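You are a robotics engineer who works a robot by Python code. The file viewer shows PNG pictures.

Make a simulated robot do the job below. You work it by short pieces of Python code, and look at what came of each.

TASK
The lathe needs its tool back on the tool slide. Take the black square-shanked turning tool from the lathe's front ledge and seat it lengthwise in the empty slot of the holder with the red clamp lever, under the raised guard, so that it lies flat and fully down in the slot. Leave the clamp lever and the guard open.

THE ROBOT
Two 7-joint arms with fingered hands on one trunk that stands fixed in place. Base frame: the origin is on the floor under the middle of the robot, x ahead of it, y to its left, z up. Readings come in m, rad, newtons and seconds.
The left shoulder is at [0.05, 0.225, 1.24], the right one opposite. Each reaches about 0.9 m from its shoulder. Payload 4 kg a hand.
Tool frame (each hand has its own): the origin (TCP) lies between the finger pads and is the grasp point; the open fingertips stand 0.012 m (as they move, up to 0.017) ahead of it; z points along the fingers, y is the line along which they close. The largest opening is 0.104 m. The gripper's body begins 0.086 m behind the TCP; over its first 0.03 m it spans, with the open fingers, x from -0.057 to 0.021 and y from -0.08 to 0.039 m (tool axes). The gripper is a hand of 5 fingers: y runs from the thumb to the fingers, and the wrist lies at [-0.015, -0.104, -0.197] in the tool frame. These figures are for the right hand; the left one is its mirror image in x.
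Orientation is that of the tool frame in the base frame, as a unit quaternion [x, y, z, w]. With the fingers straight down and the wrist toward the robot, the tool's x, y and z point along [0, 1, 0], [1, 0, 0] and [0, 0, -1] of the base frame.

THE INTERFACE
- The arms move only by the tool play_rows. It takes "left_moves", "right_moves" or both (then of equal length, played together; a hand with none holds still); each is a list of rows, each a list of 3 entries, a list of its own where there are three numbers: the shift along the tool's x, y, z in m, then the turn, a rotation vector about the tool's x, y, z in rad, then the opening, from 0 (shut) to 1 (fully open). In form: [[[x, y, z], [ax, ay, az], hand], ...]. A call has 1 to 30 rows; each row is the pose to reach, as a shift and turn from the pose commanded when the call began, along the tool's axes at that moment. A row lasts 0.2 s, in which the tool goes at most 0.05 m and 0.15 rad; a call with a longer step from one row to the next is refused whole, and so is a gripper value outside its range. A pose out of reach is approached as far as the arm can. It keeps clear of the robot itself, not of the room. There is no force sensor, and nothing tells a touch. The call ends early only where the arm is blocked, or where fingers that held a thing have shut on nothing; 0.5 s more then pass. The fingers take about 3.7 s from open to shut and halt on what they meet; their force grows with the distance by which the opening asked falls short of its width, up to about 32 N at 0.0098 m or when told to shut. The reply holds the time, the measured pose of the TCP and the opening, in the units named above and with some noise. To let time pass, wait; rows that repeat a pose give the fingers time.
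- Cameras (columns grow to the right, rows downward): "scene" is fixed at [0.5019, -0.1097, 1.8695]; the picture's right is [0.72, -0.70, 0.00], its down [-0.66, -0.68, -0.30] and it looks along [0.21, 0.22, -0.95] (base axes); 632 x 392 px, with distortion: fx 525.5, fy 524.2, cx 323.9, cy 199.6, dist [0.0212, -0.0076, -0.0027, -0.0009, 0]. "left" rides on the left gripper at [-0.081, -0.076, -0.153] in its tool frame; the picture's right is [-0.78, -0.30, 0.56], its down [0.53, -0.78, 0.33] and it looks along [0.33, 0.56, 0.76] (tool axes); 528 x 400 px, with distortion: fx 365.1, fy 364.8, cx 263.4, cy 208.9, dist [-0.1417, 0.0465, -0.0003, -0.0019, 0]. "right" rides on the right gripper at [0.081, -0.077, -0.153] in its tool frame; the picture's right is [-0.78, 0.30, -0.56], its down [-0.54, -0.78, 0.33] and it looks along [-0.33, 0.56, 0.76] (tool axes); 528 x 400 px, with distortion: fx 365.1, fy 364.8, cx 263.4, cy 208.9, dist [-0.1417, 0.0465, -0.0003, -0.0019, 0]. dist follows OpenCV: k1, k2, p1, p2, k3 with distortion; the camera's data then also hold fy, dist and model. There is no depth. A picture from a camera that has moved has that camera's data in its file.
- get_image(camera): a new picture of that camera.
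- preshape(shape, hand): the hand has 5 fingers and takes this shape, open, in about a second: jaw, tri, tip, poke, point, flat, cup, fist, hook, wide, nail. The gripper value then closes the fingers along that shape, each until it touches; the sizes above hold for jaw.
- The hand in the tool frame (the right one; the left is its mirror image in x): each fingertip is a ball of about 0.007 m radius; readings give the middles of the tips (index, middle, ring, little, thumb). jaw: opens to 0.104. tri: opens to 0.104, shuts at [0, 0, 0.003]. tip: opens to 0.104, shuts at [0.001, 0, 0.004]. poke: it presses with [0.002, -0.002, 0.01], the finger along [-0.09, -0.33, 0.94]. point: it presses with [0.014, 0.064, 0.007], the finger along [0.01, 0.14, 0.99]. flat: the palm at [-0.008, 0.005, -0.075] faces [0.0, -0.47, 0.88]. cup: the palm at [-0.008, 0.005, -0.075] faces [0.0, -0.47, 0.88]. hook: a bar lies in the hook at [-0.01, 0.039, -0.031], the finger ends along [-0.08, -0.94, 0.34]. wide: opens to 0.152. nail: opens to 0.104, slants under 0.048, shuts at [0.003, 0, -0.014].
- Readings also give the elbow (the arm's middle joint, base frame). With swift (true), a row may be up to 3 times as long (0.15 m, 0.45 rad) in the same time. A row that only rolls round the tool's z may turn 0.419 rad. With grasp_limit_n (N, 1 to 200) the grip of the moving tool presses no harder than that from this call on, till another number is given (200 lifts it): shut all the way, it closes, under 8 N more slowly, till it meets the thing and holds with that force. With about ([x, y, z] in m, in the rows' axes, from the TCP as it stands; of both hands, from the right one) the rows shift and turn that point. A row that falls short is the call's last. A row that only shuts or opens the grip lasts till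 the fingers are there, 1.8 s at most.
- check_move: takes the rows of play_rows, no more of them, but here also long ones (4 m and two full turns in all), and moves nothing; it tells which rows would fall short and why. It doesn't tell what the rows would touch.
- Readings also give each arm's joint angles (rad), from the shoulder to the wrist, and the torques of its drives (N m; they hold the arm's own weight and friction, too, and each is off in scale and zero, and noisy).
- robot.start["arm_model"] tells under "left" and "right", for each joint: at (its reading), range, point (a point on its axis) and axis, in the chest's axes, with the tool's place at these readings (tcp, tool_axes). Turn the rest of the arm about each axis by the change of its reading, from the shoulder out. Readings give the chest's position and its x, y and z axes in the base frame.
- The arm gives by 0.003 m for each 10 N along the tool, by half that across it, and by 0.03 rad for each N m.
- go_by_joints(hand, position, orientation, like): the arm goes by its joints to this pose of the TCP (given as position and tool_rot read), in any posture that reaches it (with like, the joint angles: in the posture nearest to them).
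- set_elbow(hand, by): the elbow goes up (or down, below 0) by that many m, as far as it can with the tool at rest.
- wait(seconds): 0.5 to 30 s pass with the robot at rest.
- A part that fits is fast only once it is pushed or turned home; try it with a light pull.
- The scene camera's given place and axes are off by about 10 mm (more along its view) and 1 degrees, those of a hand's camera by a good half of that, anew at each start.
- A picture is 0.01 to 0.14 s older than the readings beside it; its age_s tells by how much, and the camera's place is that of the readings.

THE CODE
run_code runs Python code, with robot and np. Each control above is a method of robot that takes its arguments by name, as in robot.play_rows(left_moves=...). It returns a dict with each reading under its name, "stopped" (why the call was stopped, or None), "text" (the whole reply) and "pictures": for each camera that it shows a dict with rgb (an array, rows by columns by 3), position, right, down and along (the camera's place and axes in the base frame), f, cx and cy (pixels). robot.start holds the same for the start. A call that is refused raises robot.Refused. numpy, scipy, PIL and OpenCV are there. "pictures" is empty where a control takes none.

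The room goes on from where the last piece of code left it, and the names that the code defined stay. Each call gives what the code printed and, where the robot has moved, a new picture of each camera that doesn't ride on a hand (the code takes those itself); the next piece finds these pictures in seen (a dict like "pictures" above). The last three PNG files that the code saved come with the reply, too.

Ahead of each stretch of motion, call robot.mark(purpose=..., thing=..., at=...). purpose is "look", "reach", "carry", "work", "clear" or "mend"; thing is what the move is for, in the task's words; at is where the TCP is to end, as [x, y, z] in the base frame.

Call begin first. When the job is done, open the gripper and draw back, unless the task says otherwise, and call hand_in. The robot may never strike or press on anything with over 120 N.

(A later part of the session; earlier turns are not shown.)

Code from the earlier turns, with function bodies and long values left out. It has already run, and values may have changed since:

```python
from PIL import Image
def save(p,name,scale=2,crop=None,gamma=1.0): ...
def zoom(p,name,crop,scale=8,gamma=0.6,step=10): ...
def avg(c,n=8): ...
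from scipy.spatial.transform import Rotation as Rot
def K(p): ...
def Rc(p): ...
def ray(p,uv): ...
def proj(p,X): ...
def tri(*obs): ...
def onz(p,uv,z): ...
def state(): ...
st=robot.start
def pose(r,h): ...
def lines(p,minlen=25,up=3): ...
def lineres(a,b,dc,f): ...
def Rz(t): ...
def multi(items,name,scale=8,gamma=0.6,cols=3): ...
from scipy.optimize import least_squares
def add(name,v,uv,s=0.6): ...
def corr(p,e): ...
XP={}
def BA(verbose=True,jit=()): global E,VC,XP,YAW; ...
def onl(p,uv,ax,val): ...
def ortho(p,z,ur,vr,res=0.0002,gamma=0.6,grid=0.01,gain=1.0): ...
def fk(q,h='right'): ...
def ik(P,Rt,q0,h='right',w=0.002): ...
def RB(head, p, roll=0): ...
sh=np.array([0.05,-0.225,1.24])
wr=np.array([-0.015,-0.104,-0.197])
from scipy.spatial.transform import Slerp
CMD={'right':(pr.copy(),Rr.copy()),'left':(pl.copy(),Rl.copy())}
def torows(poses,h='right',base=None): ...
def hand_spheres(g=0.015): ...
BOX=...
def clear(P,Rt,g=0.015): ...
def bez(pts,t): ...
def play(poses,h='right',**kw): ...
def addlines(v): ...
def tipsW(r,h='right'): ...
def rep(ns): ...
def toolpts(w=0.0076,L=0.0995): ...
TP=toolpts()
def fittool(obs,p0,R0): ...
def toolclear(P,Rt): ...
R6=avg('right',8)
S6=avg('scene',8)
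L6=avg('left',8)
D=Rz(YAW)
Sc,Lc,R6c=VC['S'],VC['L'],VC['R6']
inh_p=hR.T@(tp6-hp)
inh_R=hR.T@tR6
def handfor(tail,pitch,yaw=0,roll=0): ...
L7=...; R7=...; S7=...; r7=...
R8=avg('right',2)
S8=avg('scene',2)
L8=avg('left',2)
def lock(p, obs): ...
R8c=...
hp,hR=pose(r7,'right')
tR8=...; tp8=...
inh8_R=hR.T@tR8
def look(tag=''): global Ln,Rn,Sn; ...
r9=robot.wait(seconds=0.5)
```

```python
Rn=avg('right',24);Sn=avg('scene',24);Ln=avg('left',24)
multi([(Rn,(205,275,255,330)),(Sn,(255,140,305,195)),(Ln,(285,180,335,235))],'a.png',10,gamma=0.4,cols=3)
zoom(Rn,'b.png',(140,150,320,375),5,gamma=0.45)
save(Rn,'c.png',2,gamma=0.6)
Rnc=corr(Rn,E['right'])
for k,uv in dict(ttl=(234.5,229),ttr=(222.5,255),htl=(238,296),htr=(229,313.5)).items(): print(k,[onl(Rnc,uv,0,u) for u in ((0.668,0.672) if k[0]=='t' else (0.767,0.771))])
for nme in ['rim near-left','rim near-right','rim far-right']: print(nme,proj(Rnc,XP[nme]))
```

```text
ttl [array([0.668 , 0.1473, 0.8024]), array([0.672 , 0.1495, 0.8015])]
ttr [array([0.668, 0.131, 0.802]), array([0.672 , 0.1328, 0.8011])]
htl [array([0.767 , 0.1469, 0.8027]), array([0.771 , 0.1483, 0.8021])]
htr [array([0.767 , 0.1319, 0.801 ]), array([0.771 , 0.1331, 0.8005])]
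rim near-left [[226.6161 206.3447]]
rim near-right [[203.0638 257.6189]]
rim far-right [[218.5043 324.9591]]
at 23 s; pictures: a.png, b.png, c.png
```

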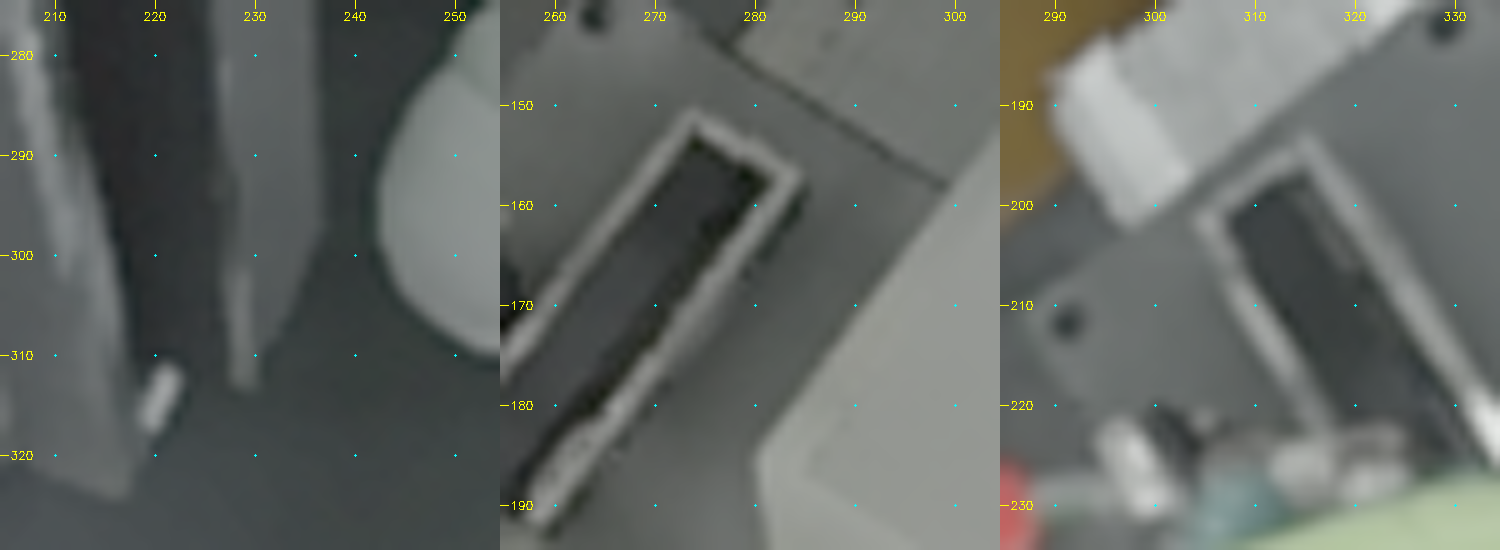

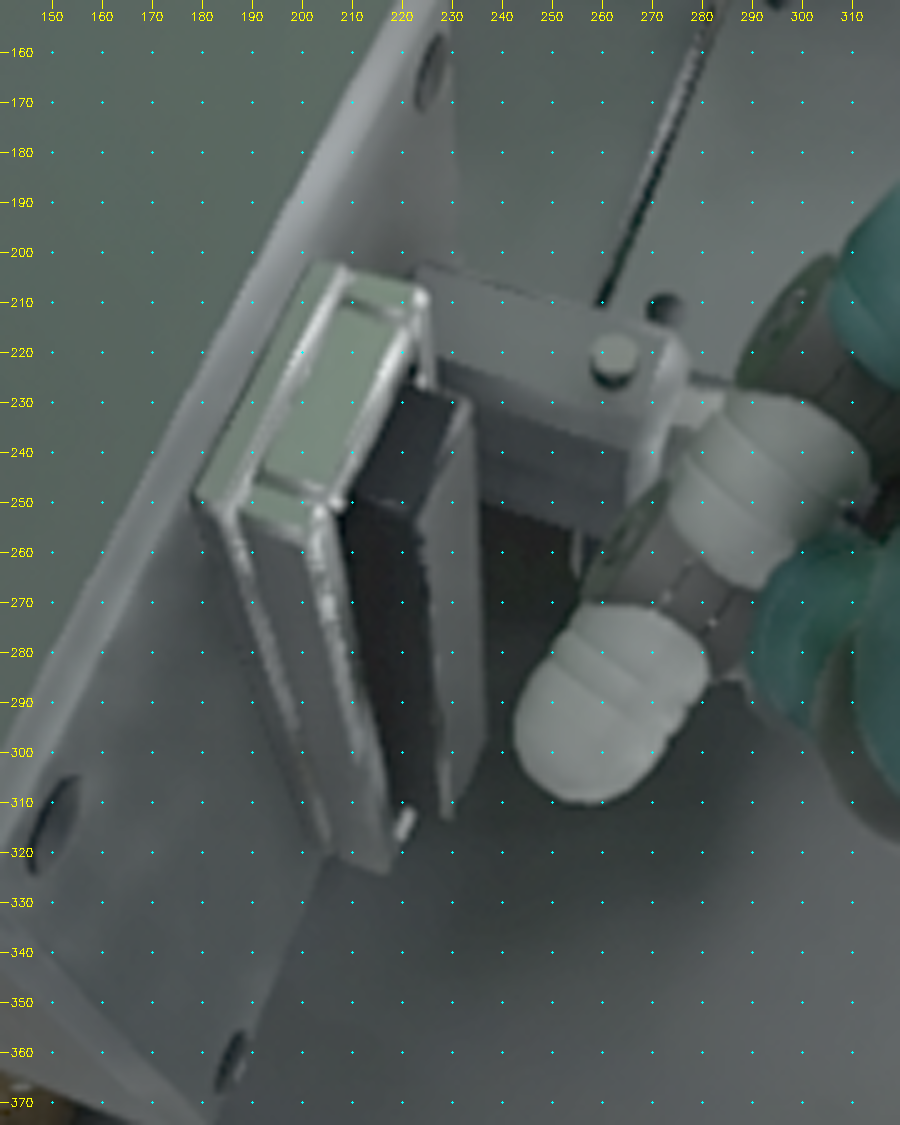

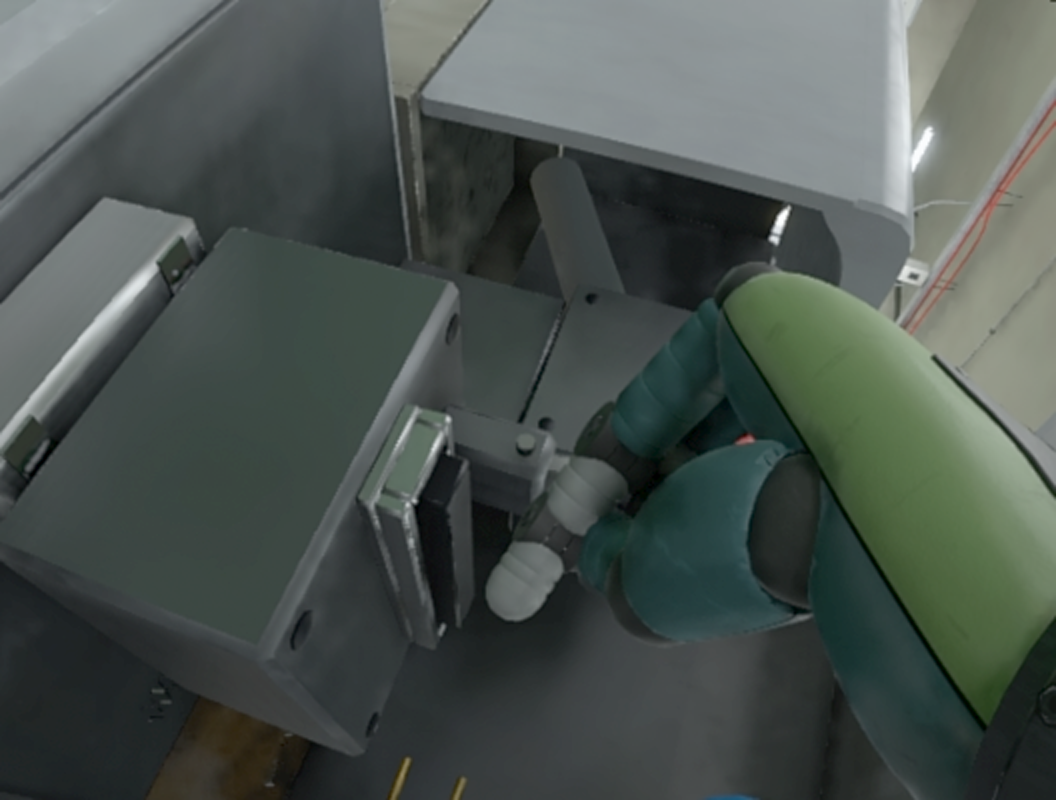

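```python
Rq=RB(0,56)
pin=np.array([0.683,0.1395,0.802])
Pq=D@pin-0.0035*Rq[:,2]
print(clear(Pq,Rq,0.02),np.linalg.norm(Pq+Rq@wr-sh))
robot.mark(purpose='mend',thing='black turning tool',at=Pq.tolist())
p0,R0=CMD['right'];sl=Slerp([0,1],Rot.from_matrix([R0,Rq]))
P1=Pq+np.array([0,0,0.014]);n=10
poses=[(p0+(P1-p0)*(i/n)**2,sl(i/n).as_matrix(),0.25) for i in range(1,n+1)]
r10=play(poses,grasp_limit_n=7)
print(tipsW(r10)[[0,4]]@D)
look()
```

```text
[('post', (0.005, 0)), ('block', (0.007, 0)), ('headbox', (0.018, 34))] 0.6628615516457915
t 25.4 tcp lathe [0.6797 0.1384 0.8201] err [-0.0004 -0.0011  0.0021] rot err [0.0022 0.0004 0.0044] open 0.0269
q [1.038, -0.26, -1.688, 0.672, 0.456, -0.122, -0.393] tau [18.05, -6.49, 4.34, 1.84, 0.24, 0.89, -0.05] elbow [ 0.3075 -0.178   1.0692]
tips [[0.0021, 0.0196, 0.0042], [-0.007, -0.0024, -0.0469], [-0.0256, -0.0074, -0.0562], [-0.0356, -0.0077, -0.0618], [-0.0003, -0.021, 0.0029]]
[[0.682  0.158  0.8161]
 [0.6824 0.1174 0.8187]]
ages 0.032 0.115 0.025
at 25 s; pictures: scene, a.png, b.png, c.png
```

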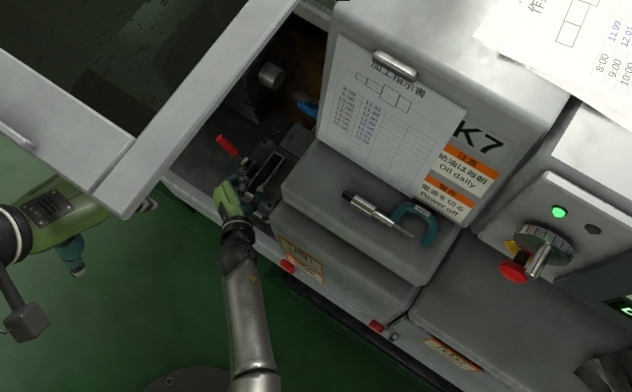

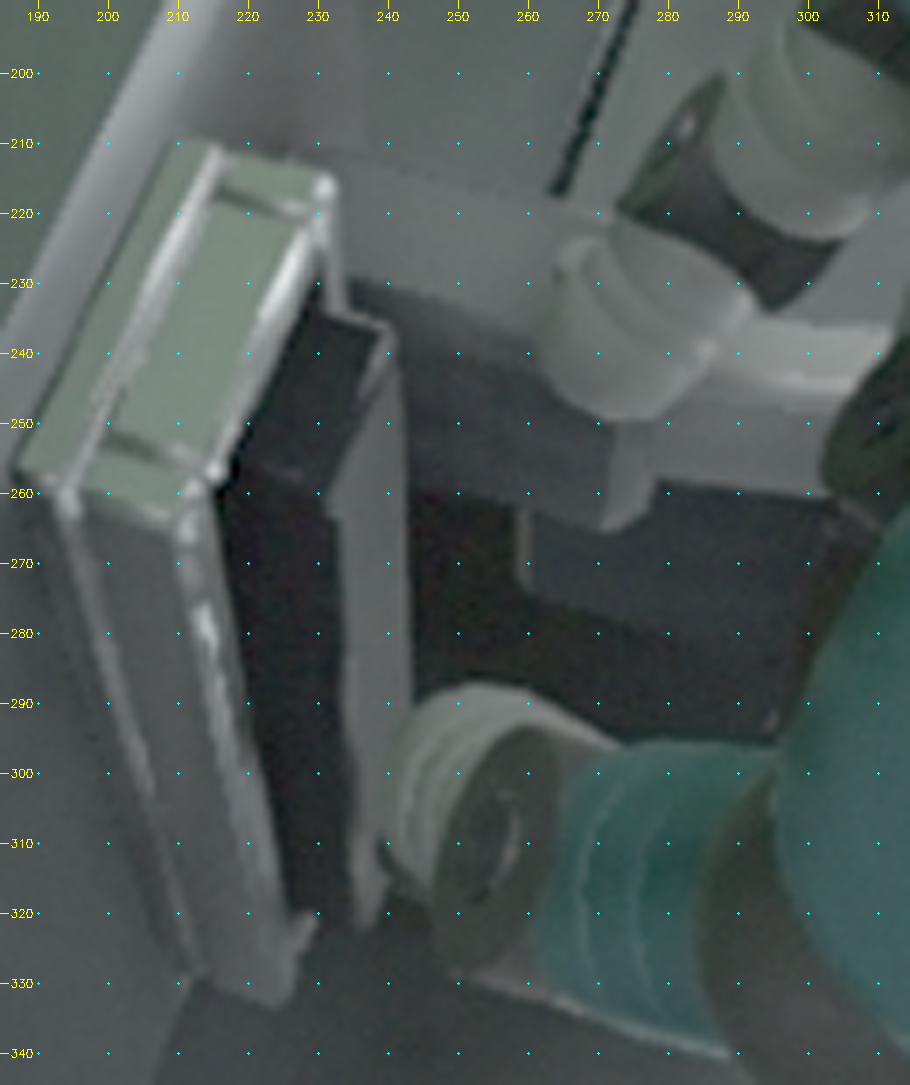

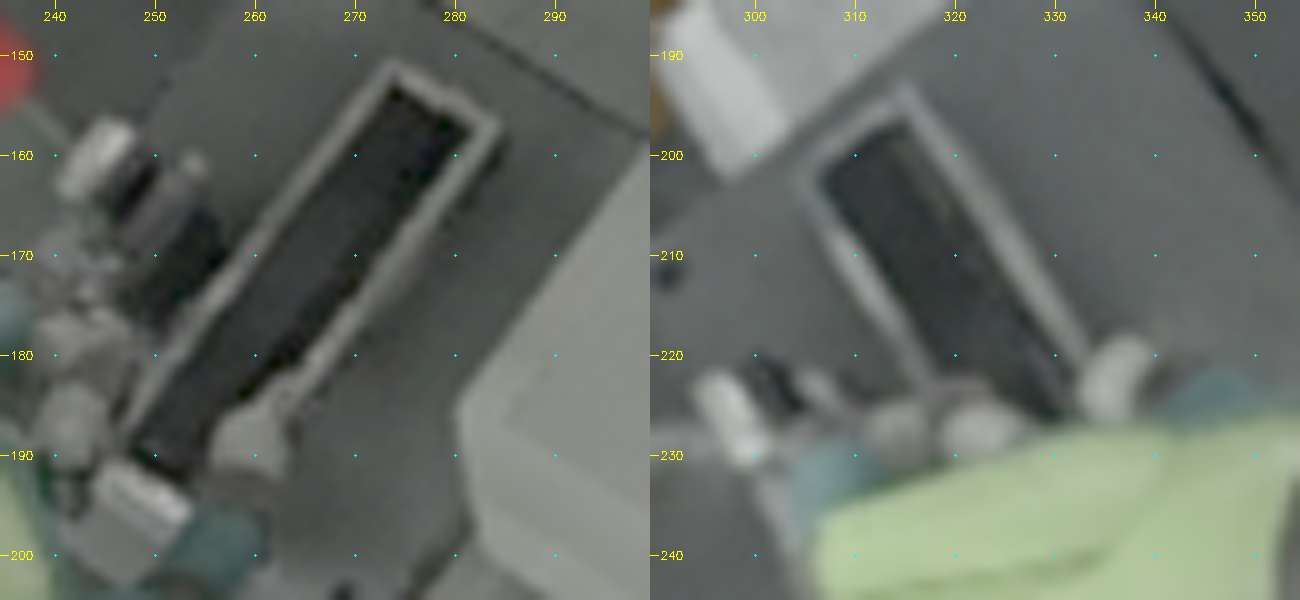

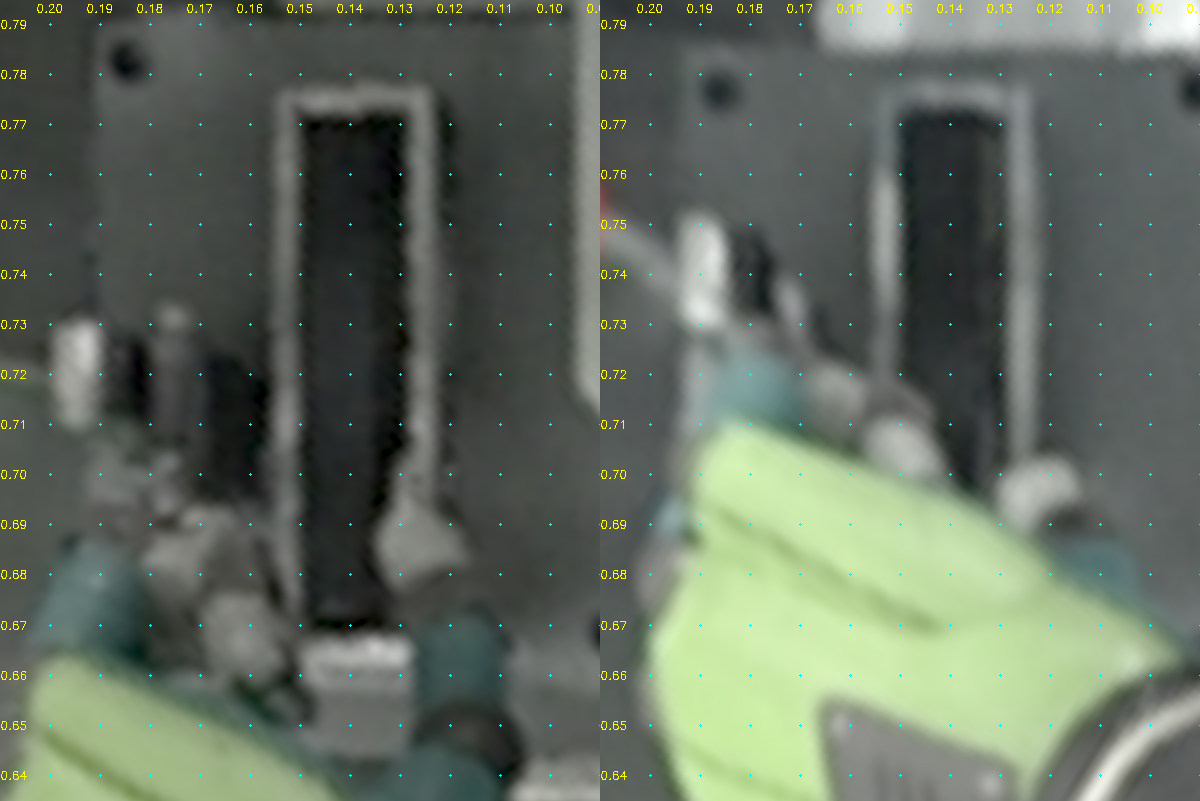

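```python
Rnc=lock(Rn,[('rim near-left',(232.3,214.5),0.8),('rim near-right',(211,266),0.8),('rim far-right',(225.3,333.5),1)])
print(onl(Rnc,(273.5,238),0,0.682),onl(Rnc,(254,302.5),0,0.682),tri((Sc,(259.5,188.5)),(Rnc,(254,302.5)),(Lc,(336.5,222.5)))[0]@D)
p0,R0=CMD['right'];P2=p0+D@[0.0005,0.0007,-0.0158];n=6
poses=[(p0+(P2-p0)*np.sin(i/n*np.pi/2),R0,0.22) for i in range(1,n+1)]
r11=play(poses)
print(tipsW(r11)[[0,4]]@D)
look()
```

```text
lock [ 0.7 -0.2 -0.4 -0.2 -0.3  0.8 -0.3  0.   0.2  0.2 -0.1 -0.3] slot appears shifted by [ 0.0003  0.0002 -0.0003]
[0.682  0.1601 0.8172] [0.682  0.12   0.8184] [0.6823 0.1196 0.8187]
t 26.7 tcp lathe [0.6813 0.1402 0.803 ] err [ 0.0007 -0.      0.0008] rot err [0.0004 0.0006 0.0035] open 0.0254
q [1.019, -0.304, -1.723, 0.571, 0.473, -0.059, -0.393] tau [17.61, -6.88, 3.85, 1.5, 0.27, 0.88, 0.0] elbow [ 0.3044 -0.1629  1.0653]
tips [[0.0009, 0.0176, 0.0031], [-0.0092, -0.0026, -0.0474], [-0.0247, -0.0074, -0.0542], [-0.0364, -0.0097, -0.0618], [-0.0002, -0.0188, 0.0025]]
[[0.6833 0.1578 0.8005]
 [0.6836 0.1214 0.8018]]
ages 0.039 0.055 0.032
at 27 s; pictures: scene, a.png, b.png, c.png
```

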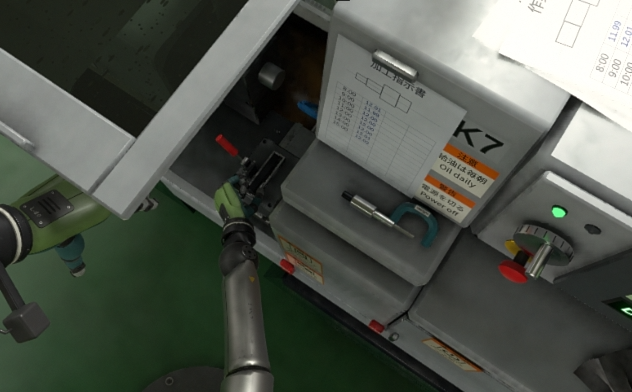

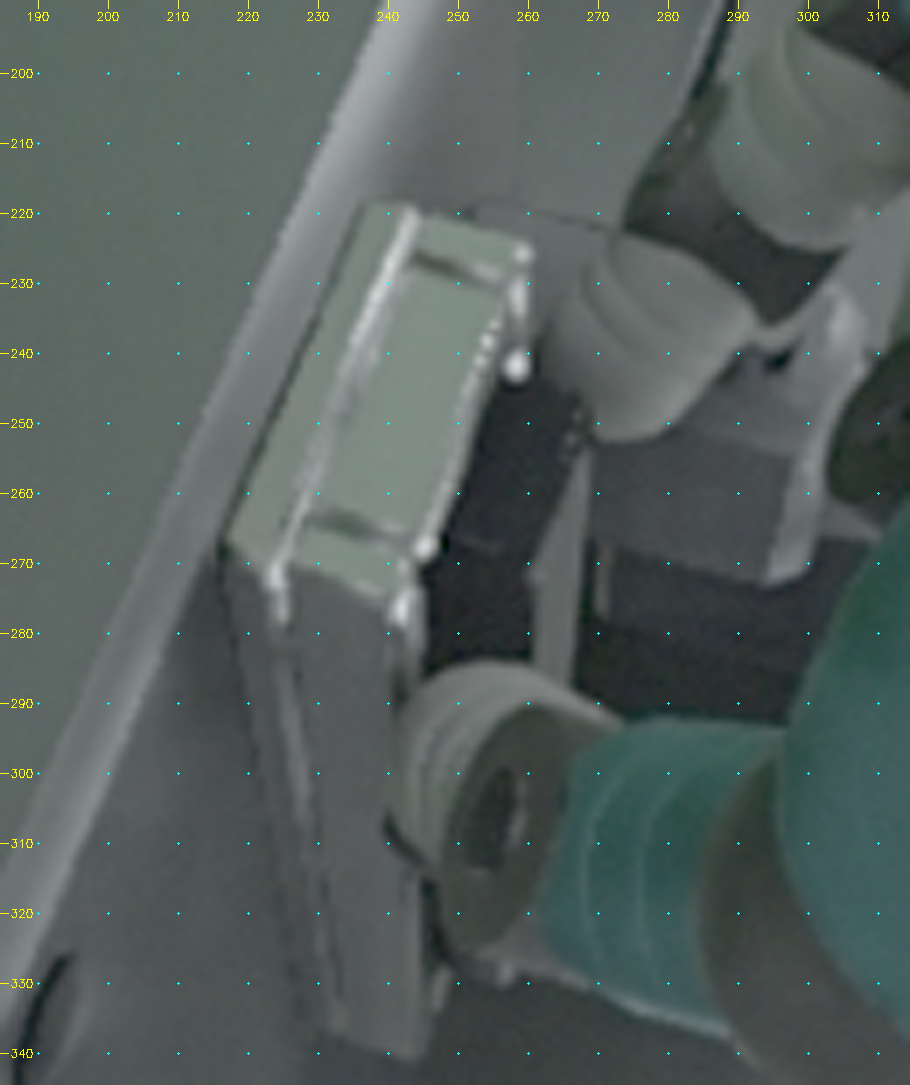

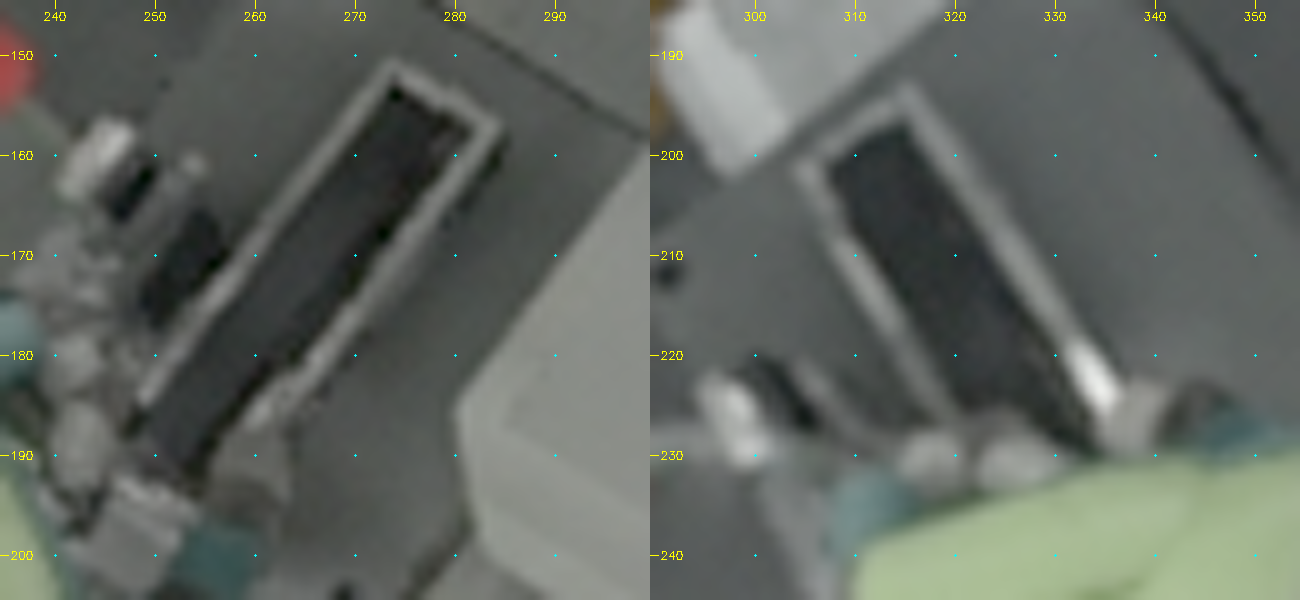

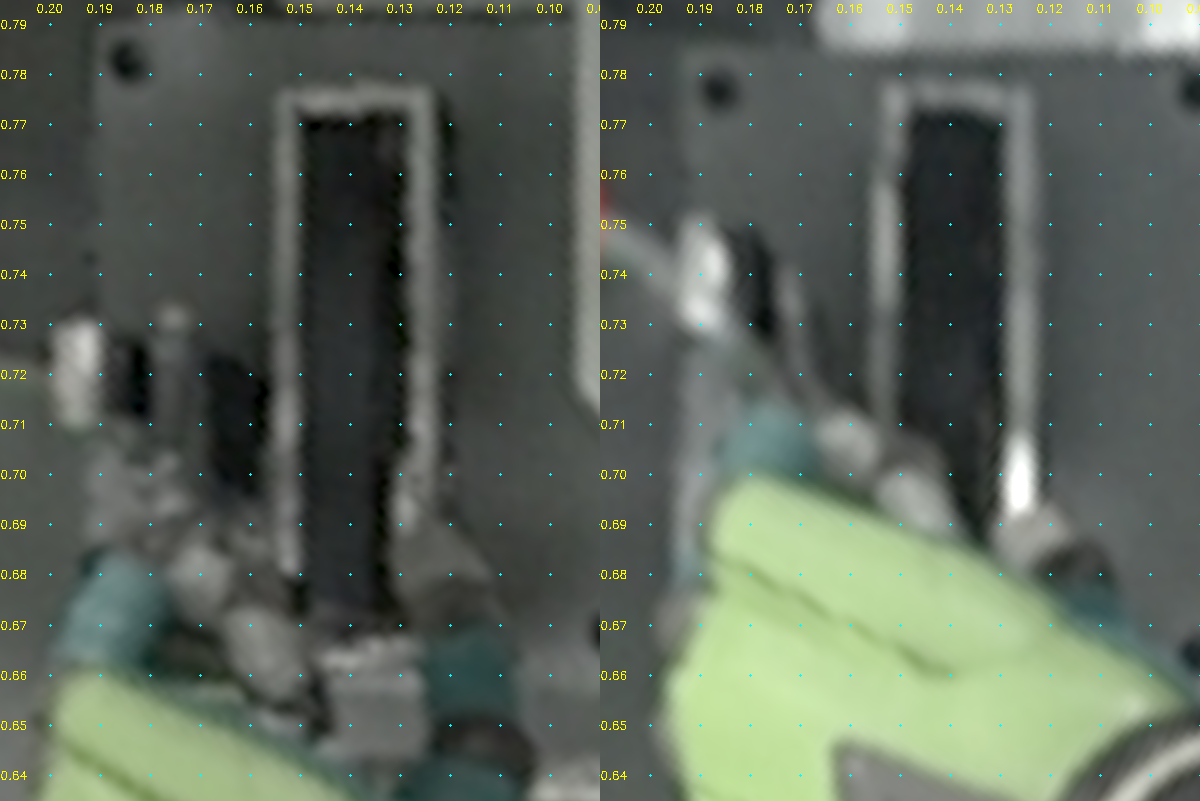

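```python
p0,R0=CMD['right'];P2=p0+np.array([0,0,-0.0012])
r12=play([(P2,R0,0.2),(P2,R0,0.0)],grasp_limit_n=8)
print(tipsW(r12)[[0,4]]@D)
look()
```

```text
t 28.6 tcp lathe [0.6801 0.1408 0.8009] err [-0.0005  0.0006 -0.0001] rot err [0.0004 0.0006 0.0035] open 0.0103
q [1.016, -0.305, -1.716, 0.569, 0.466, -0.063, -0.394] tau [16.19, -7.0, 3.35, 1.31, 0.37, 0.66, 0.03] elbow [ 0.298  -0.162   1.0653]
tips [[0.0011, 0.0135, 0.0038], [-0.0087, -0.0029, -0.0526], [-0.0242, -0.0073, -0.0617], [-0.0354, -0.008, -0.0659], [-0.0021, -0.0147, 0.0031]]
[[0.6826 0.1543 0.7979]
 [0.6839 0.1261 0.8009]]
ages 0.047 0.096 0.039
at 29 s; pictures: scene, a.png, b.png, c.png
```

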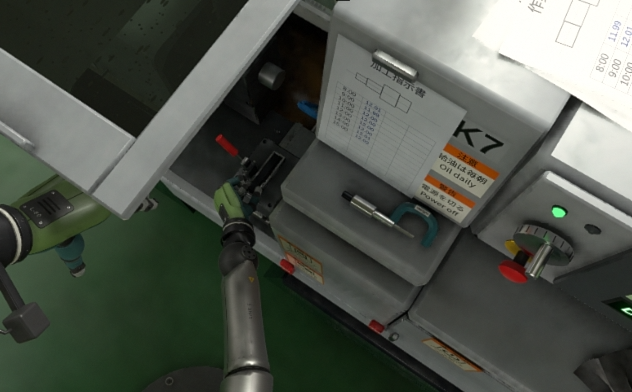

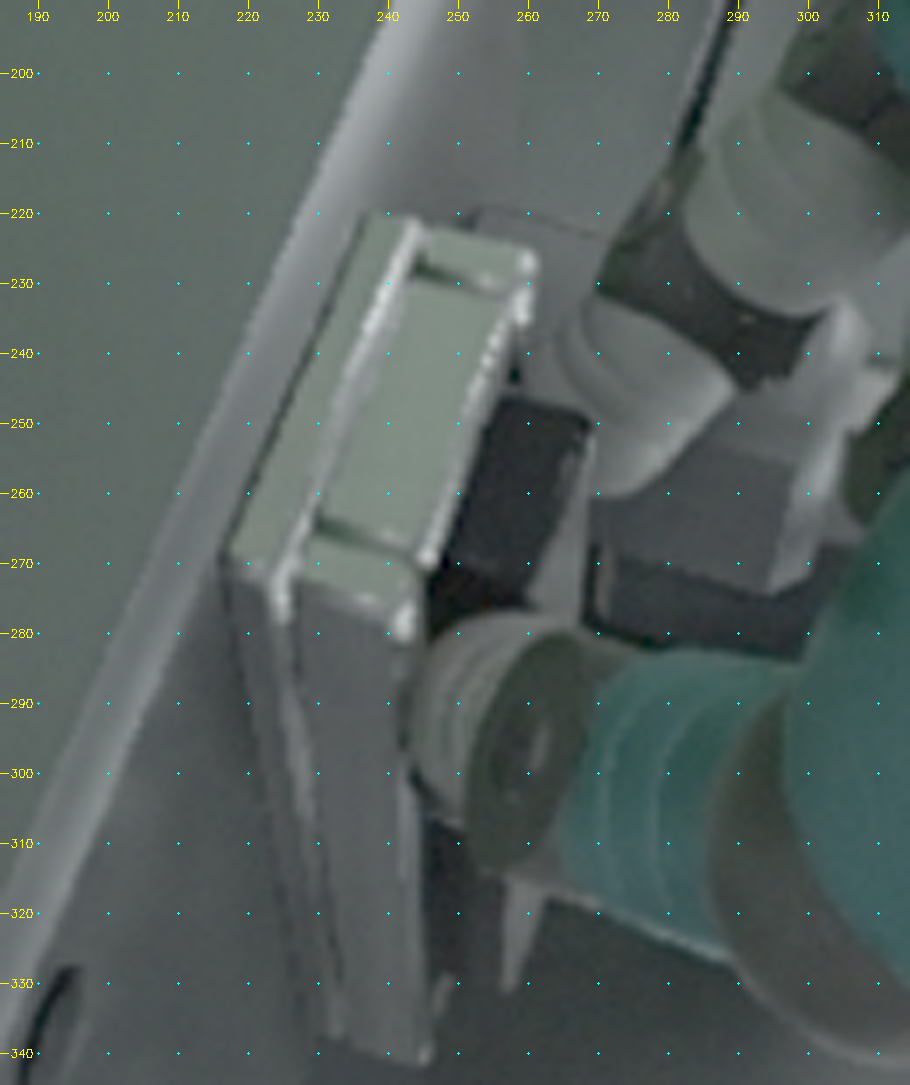

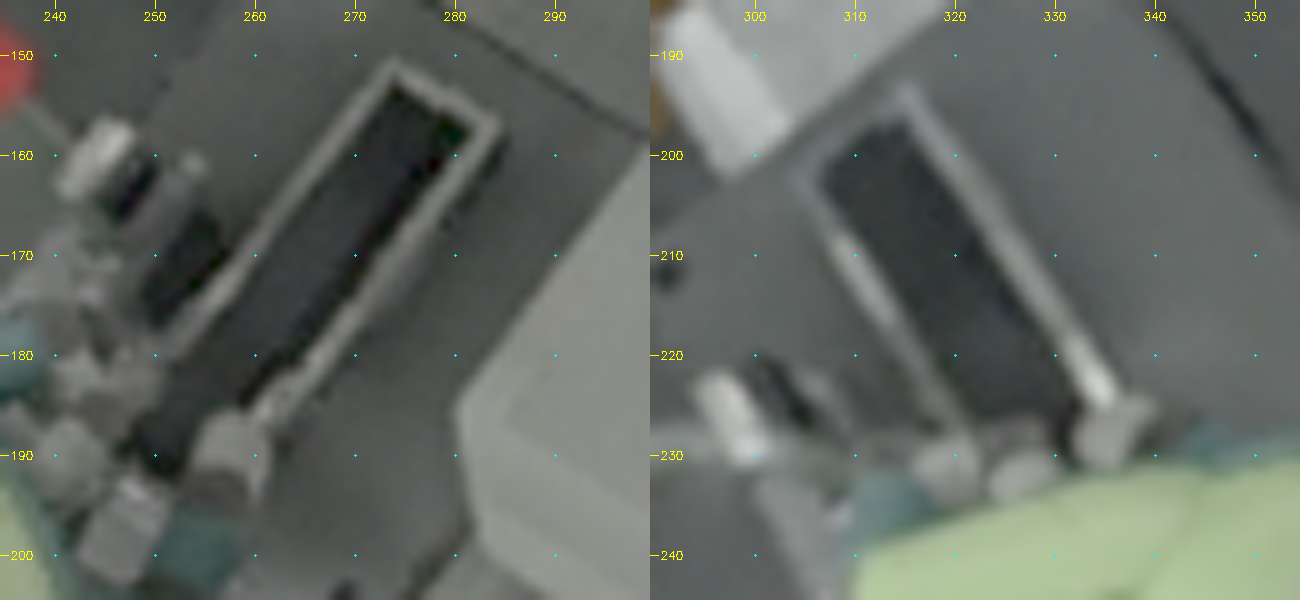

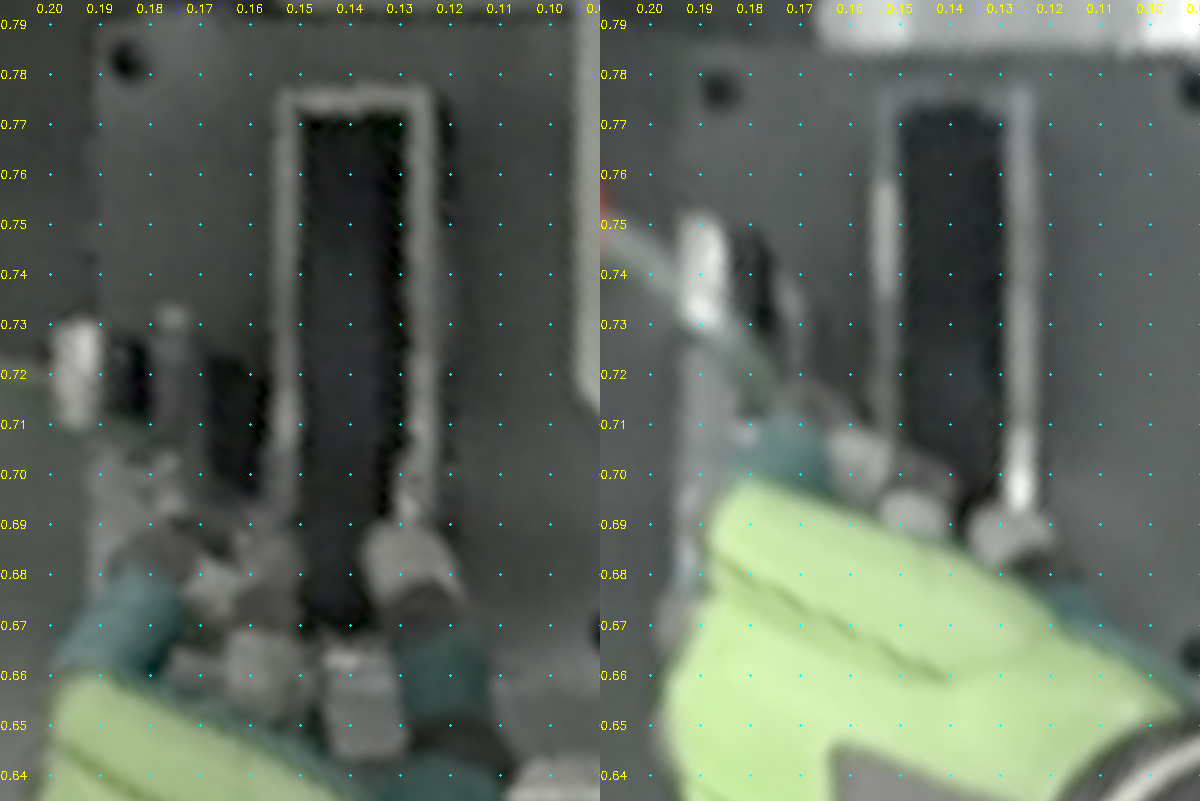

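```python
p0,R0=CMD['right']
offs=[(0,0.002),(0,0.006),(0,0.011),(-0.001,0.015),(-0.005,0.017),(-0.012,0.018),(-0.02,0.018),(-0.027,0.017),(-0.031,0.016),(-0.033,0.015)]
poses=[(p0+D@[a,-0.0005,b],R0,0.0) for a,b in offs]
robot.mark(purpose='mend',thing='black turning tool',at=poses[-1][0].tolist())
r13=play(poses)
print(tipsW(r13)[[0,4]]@D)
look()
```

```text
t 30.9 tcp lathe [0.6481 0.1405 0.8169] err [0.0005 0.0008 0.0009] rot err [-0.0006 -0.0002  0.0054] open 0.0109
q [0.939, -0.169, -1.536, 0.883, 0.269, -0.257, -0.4] tau [17.27, -6.56, 5.43, 3.72, -0.06, 1.01, -0.07] elbow [ 0.2924 -0.2086  1.0392]
tips [[0.0011, 0.0135, 0.0038], [-0.0086, -0.0022, -0.0583], [-0.026, -0.005, -0.0645], [-0.0377, -0.0053, -0.0697], [-0.0003, -0.0129, 0.0028]]
[[0.6505 0.154  0.8139]
 [0.6506 0.1276 0.8156]]
ages 0.052 0.101 0.044
at 31 s; pictures: scene, a.png, b.png, c.png
```

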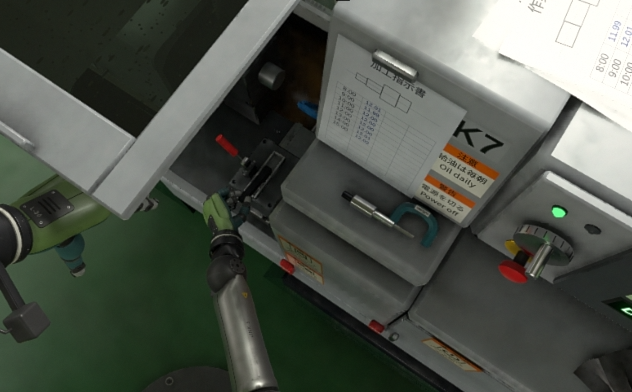

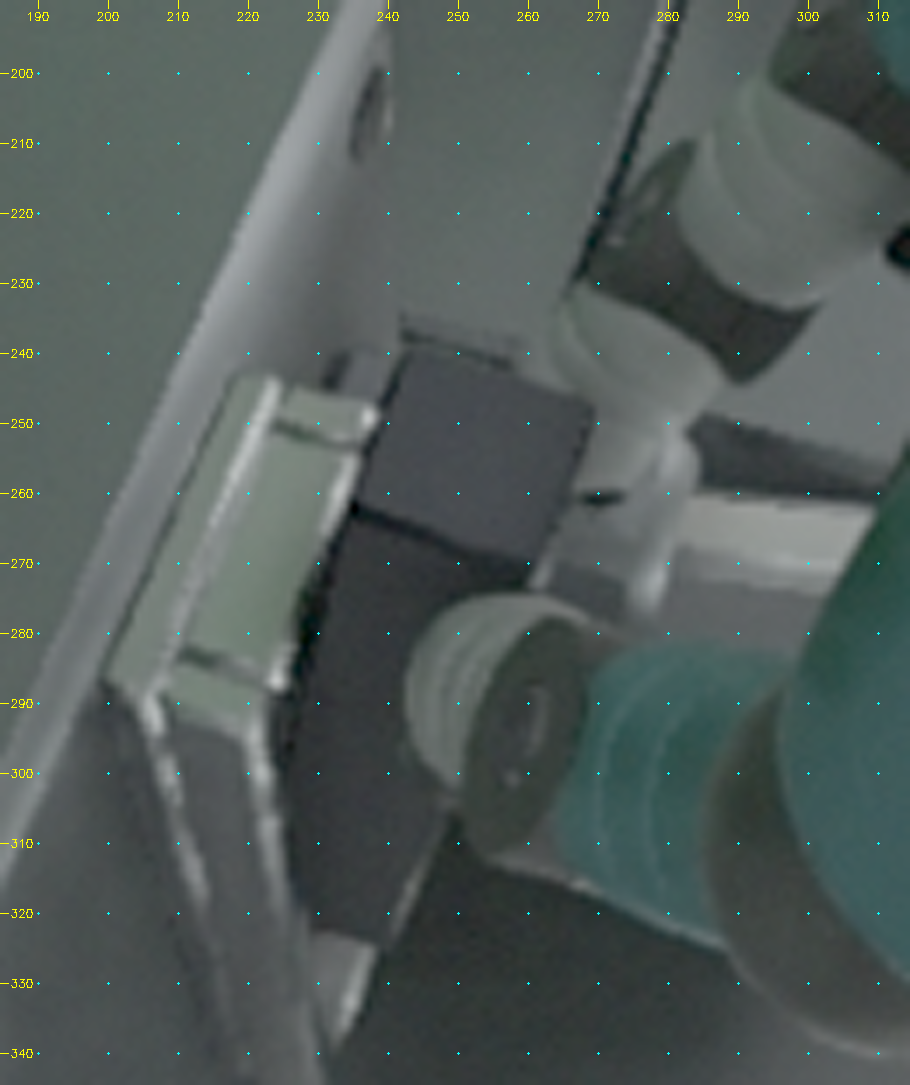

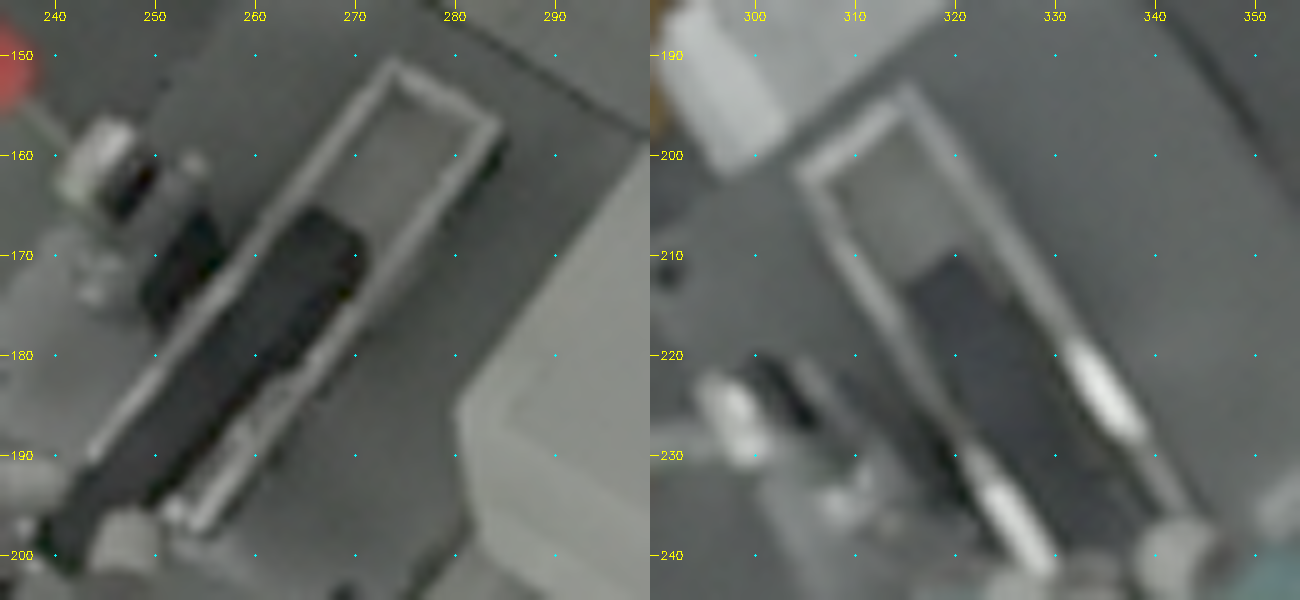

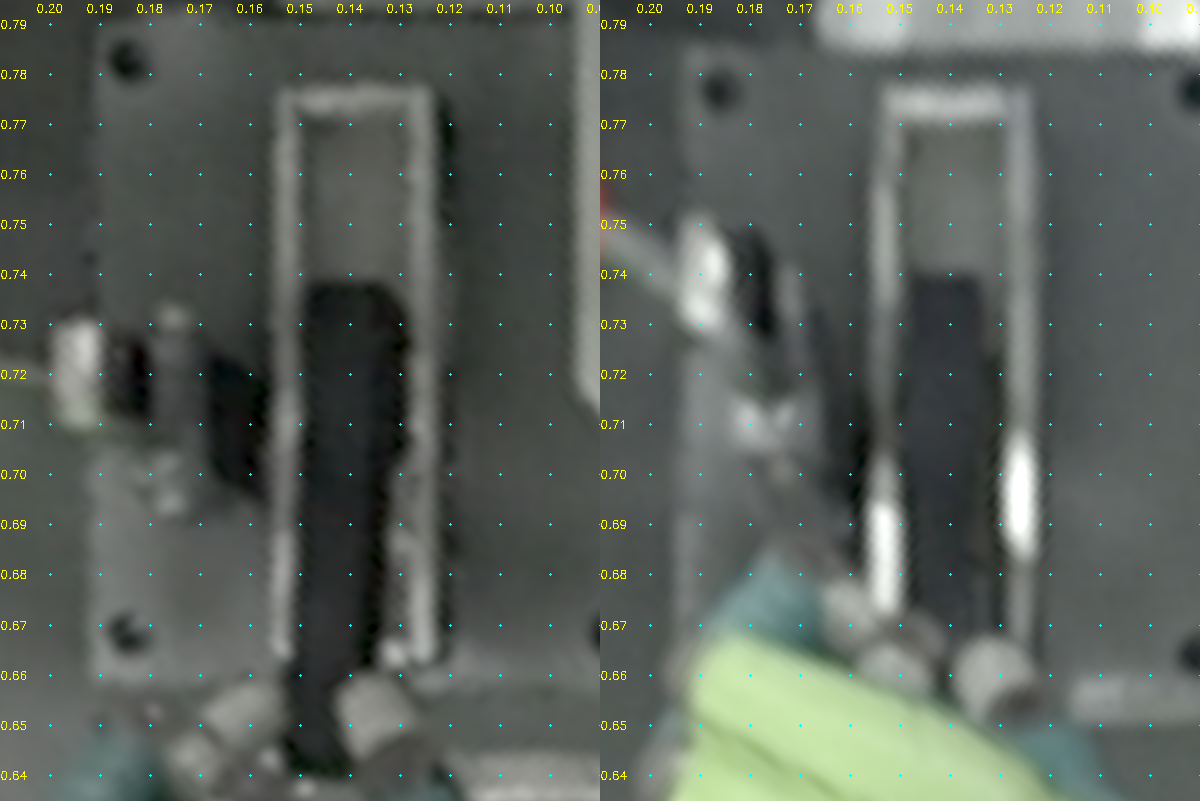

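```python
def Rtool(pitch,yaw=0): return D@Rot.from_euler('ZY',[yaw,pitch],degrees=True).as_matrix()
def RL(phi,pitch,alpha=10,yaw=0):
    # left hand on the tool's axis; phi=0: fingers on the left, thumb on the right; phi=-180: turned over
    a=np.radians(alpha);z=np.array([np.cos(a),0,np.sin(a)]);y=np.array([0,1.,0]);M=np.array([np.cross(y,z),y,z]).T
    return Rtool(pitch,yaw)@Rot.from_rotvec([np.radians(phi),0,0]).as_matrix()@M
def clearL(P,Rt,g=0.015):
    M=Rt@np.diag([-1,1,1]);return clear(P,M,g)
BOX.pop('lefthand',None);BOX.pop('leftcam',None)
BOX['righthand']=((0.30,-0.25,0.97),(0.55,-0.02,1.18));BOX['slidebase']=((0.645,0.09,0.69),(0.8,0.19,0.73))
PA=D@[0.649,0.141,0.804];RA=RL(0,6.5)
p0,R0=CMD['left'];slL=Slerp([0,1],Rot.from_matrix([R0,RA]))
PApre=PA-0.04*RA[:,2]+[0,0,0.008]
ctrlL=[p0,D@[0.52,0.24,1.15],D@[0.54,0.22,0.86],PApre]
q=np.array(st['left_joint angles']);test=[]
for t in np.linspace(0.1,1,10):
    P=bez(ctrlL,t);Rt=slL(1-(1-t)**1.5).as_matrix();q,e=ik(P,Rt,q,'left');pts=fk(q,'left')[2];test.append((P,Rt,0.3))
    print(round(t,1),P@D,q.round(2),round(e,4),'el',pts[3]@D,clearL(P,Rt,0.03)[:2])
for phi in np.linspace(0,-180,13):
    P=PA+[0,0,0.012 if phi<0 else 0];Rt=RL(phi,14 if phi<0 else 6.5);q,e=ik(P,Rt,q,'left');pts=fk(q,'left')[2];test.append((P,Rt,0.3))
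    print(phi,q.round(2),round(e,4),'el',pts[3]@D,'wr',pts[5]@D,clearL(P,Rt)[:2])
P=D@[0.68,0.1396,0.803];Rt=RL(-180,5);q,e=ik(P,Rt,q,'left');print(q.round(2),e,clearL(P,Rt,0.02));test.append((P,Rt,0.3))
pr0,Rr0=CMD['right'];park=(D@[0.53,-0.07,1.0],Rr0,0.3)
print(robot.check_move(left_moves=torows([(p0,R0,1)]+test,'left'),right_moves=torows([park]*(len(test)+1)))['text'])
```

```text
0.1 [0.4697 0.1405 1.2107] [ 1.61  1.16 -1.02  2.43  1.2  -1.71  1.47] 0.0 el [0.3074 0.4878 1.2562] [('guard', (0.019, 27)), ('righthand', (0.151, 32))]
0.2 [0.4869 0.1679 1.1678] [ 1.52  1.35 -1.2   2.51  0.88 -1.45  1.72] 0.0164 el [0.2507 0.524  1.2424] [('guard', (0.066, 27)), ('righthand', (0.168, 36))]
0.3 [0.5022 0.187  1.1184] [ 1.45  1.43 -1.52  2.51  0.36 -1.28  2.13] 0.0342 el [0.2268 0.5349 1.2328] [('guard', (0.105, 36)), ('righthand', (0.15, 36))]
0.4 [0.5164 0.1986 1.0651] [ 1.23  1.36 -1.73  2.51 -0.23 -1.46  2.61] 0.0121 el [0.243  0.526  1.2064] [('righthand', (0.143, 36)), ('guard', (0.149, 36))]
0.5 [0.5299 0.2032 1.0105] [ 1.05  1.21 -1.8   2.38 -0.5  -1.66  2.92] 0.0 el [0.2742 0.5015 1.165 ] [('righthand', (0.143, 36)), ('headbox', (0.171, 32))]
0.6 [0.5434 0.2013 0.9572] [ 0.5   1.02 -1.32  2.16 -0.74 -1.68  3.  ] 0.0001 el [0.2474 0.4746 1.0681] [('righthand', (0.135, 36)), ('lever', (0.143, 0))]
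0.7 [0.5575 0.1936 0.9079] [ 0.05  0.67 -0.78  1.91 -1.08 -1.45  3.  ] 0.0001 el [0.1618 0.4081 0.9584] [('righthand', (0.12, 35)), ('lever', (0.121, 0))]
0.8 [0.5727 0.1805 0.8651] [-0.16  0.03 -0.19  1.72 -1.57 -0.91  3.  ] 0.0164 el [0.0587 0.2246 0.8913] [('righthand', (0.102, 36)), ('tray', (0.106, 15))]
0.9 [0.5897 0.1628 0.8314] [-0.08 -0.07 -0.16  1.62 -1.57 -0.95  3.  ] 0.0523 el [0.0785 0.186  0.8906] [('tray', (0.064, 15)), ('block', (0.073, 32))]
1.0 [0.6091 0.141  0.8096] [-0.01 -0.13 -0.15  1.53 -1.57 -0.97  3.  ] 0.0754 el [0.0991 0.1617 0.8929] [('tray', (0.035, 15)), ('block', (0.044, 32))]
0.0 [ 0.08 -0.14 -0.09  1.43 -1.57 -0.91  3.  ] 0.0795 el [0.1303 0.1509 0.8966] wr [0.4436 0.0513 0.8617] [('block', (0.014, 32)), ('tray', (0.025, 13))]
-15.0 [ 0.13 -0.37  0.18  1.45 -1.57 -0.76  3.  ] 0.0383 el [0.1282 0.077  0.9179] wr [0.4551 0.0438 0.8816] [('block', (0.025, 0)), ('post', (0.034, 0))]
-30.0 [ 0.15 -0.4   0.21  1.48 -1.35 -0.79  3.  ] 0.0323 el [0.1337 0.0672 0.9228] wr [0.463  0.0468 0.9005] [('block', (0.021, 0)), ('post', (0.035, 0))]
-45.0 [ 0.17 -0.4   0.22  1.53 -1.11 -0.85  3.  ] 0.0282 el [0.1402 0.0662 0.9242] wr [0.4706 0.0556 0.9204] [('block', (0.018, 0)), ('post', (0.036, 0))]
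-60.0 [ 0.19 -0.4   0.26  1.58 -0.87 -0.92  3.  ] 0.0263 el [0.1473 0.0654 0.9257] wr [0.4776 0.0713 0.9396] [('block', (0.015, 0)), ('righthand', (0.03, 35))]
-75.0 [ 0.22 -0.4   0.31  1.62 -0.64 -0.99  3.  ] 0.0268 el [0.1554 0.0648 0.9275] wr [0.4836 0.0941 0.9553] [('block', (0.013, 0)), ('post', (0.039, 32))]
-90.0 [ 0.25 -0.4   0.4   1.66 -0.41 -1.06  3.  ] 0.0294 el [0.1649 0.0643 0.9298] wr [0.4884 0.1228 0.9651] [('block', (0.012, 0)), ('post', (0.037, 32))]
-105.0 [ 0.29 -0.4   0.5   1.67 -0.18 -1.12  3.  ] 0.0338 el [0.1764 0.0639 0.9329] wr [0.4922 0.1554 0.9668] [('block', (0.011, 0)), ('post', (0.035, 32))]
-120.0 [ 0.34 -0.4   0.63  1.65  0.03 -1.19  3.  ] 0.0393 el [0.1905 0.0632 0.9374] wr [0.4953 0.1891 0.9597] [('block', (0.011, 0)), ('post', (0.034, 32))]
-135.0 [ 0.41 -0.4   0.79  1.6   0.22 -1.26  3.  ] 0.0451 el [0.2086 0.0618 0.9446] wr [0.4983 0.2211 0.9446] [('block', (0.012, 0)), ('post', (0.033, 32))]
-150.0 [ 0.5  -0.4   0.99  1.53  0.35 -1.35  3.  ] 0.05 el [0.2347 0.0589 0.9576] wr [0.5023 0.2502 0.9243] [('block', (0.014, 0)), ('post', (0.033, 32))]
-165.0 [ 0.68 -0.4   1.29  1.45  0.36 -1.48  3.  ] 0.0509 el [0.2774 0.0528 0.9872] wr [0.508  0.2755 0.9064] [('block', (0.017, 0)), ('post', (0.034, 32))]
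-180.0 [ 1.3  -0.4   2.25  1.59 -0.11 -1.58  2.59] 0.0001 el [0.3761 0.0299 1.1402] wr [0.4749 0.2456 0.9099] [('block', (0.02, 0)), ('post', (0.034, 32))]
[ 1.22 -0.33  2.26  1.39  0.   -1.56  2.46] 6.6192978216216586e-06 [('post', (0.004, 32)), ('block', (0.007, 0)), ('lever', (0.046, 31))]
left hand would fall short: row 3, 4, 5, 6, 7, 8, 9, 10, 11, 12, 13, 14, 15, 16, 17, 18 (row 3: joint 4 at its end (1 is at the shoulder); short by 0.026 m and 0.157 rad; another posture of the arm reaches the last pose)
left fingertips at the last pose, as now bent (base frame): [[0.652, 0.213, 0.796], [0.657, 0.213, 0.812], [0.658, 0.212, 0.83], [0.643, 0.212, 0.849], [0.63, 0.328, 0.802]]
right fingertips at the last pose, as now bent (base frame): [[0.534, 0.048, 0.998], [0.492, 0.024, 1.041], [0.496, 0.022, 1.059], [0.498, 0.022, 1.071], [0.539, 0.022, 0.999]]
at 31 s; pictures: scene
```

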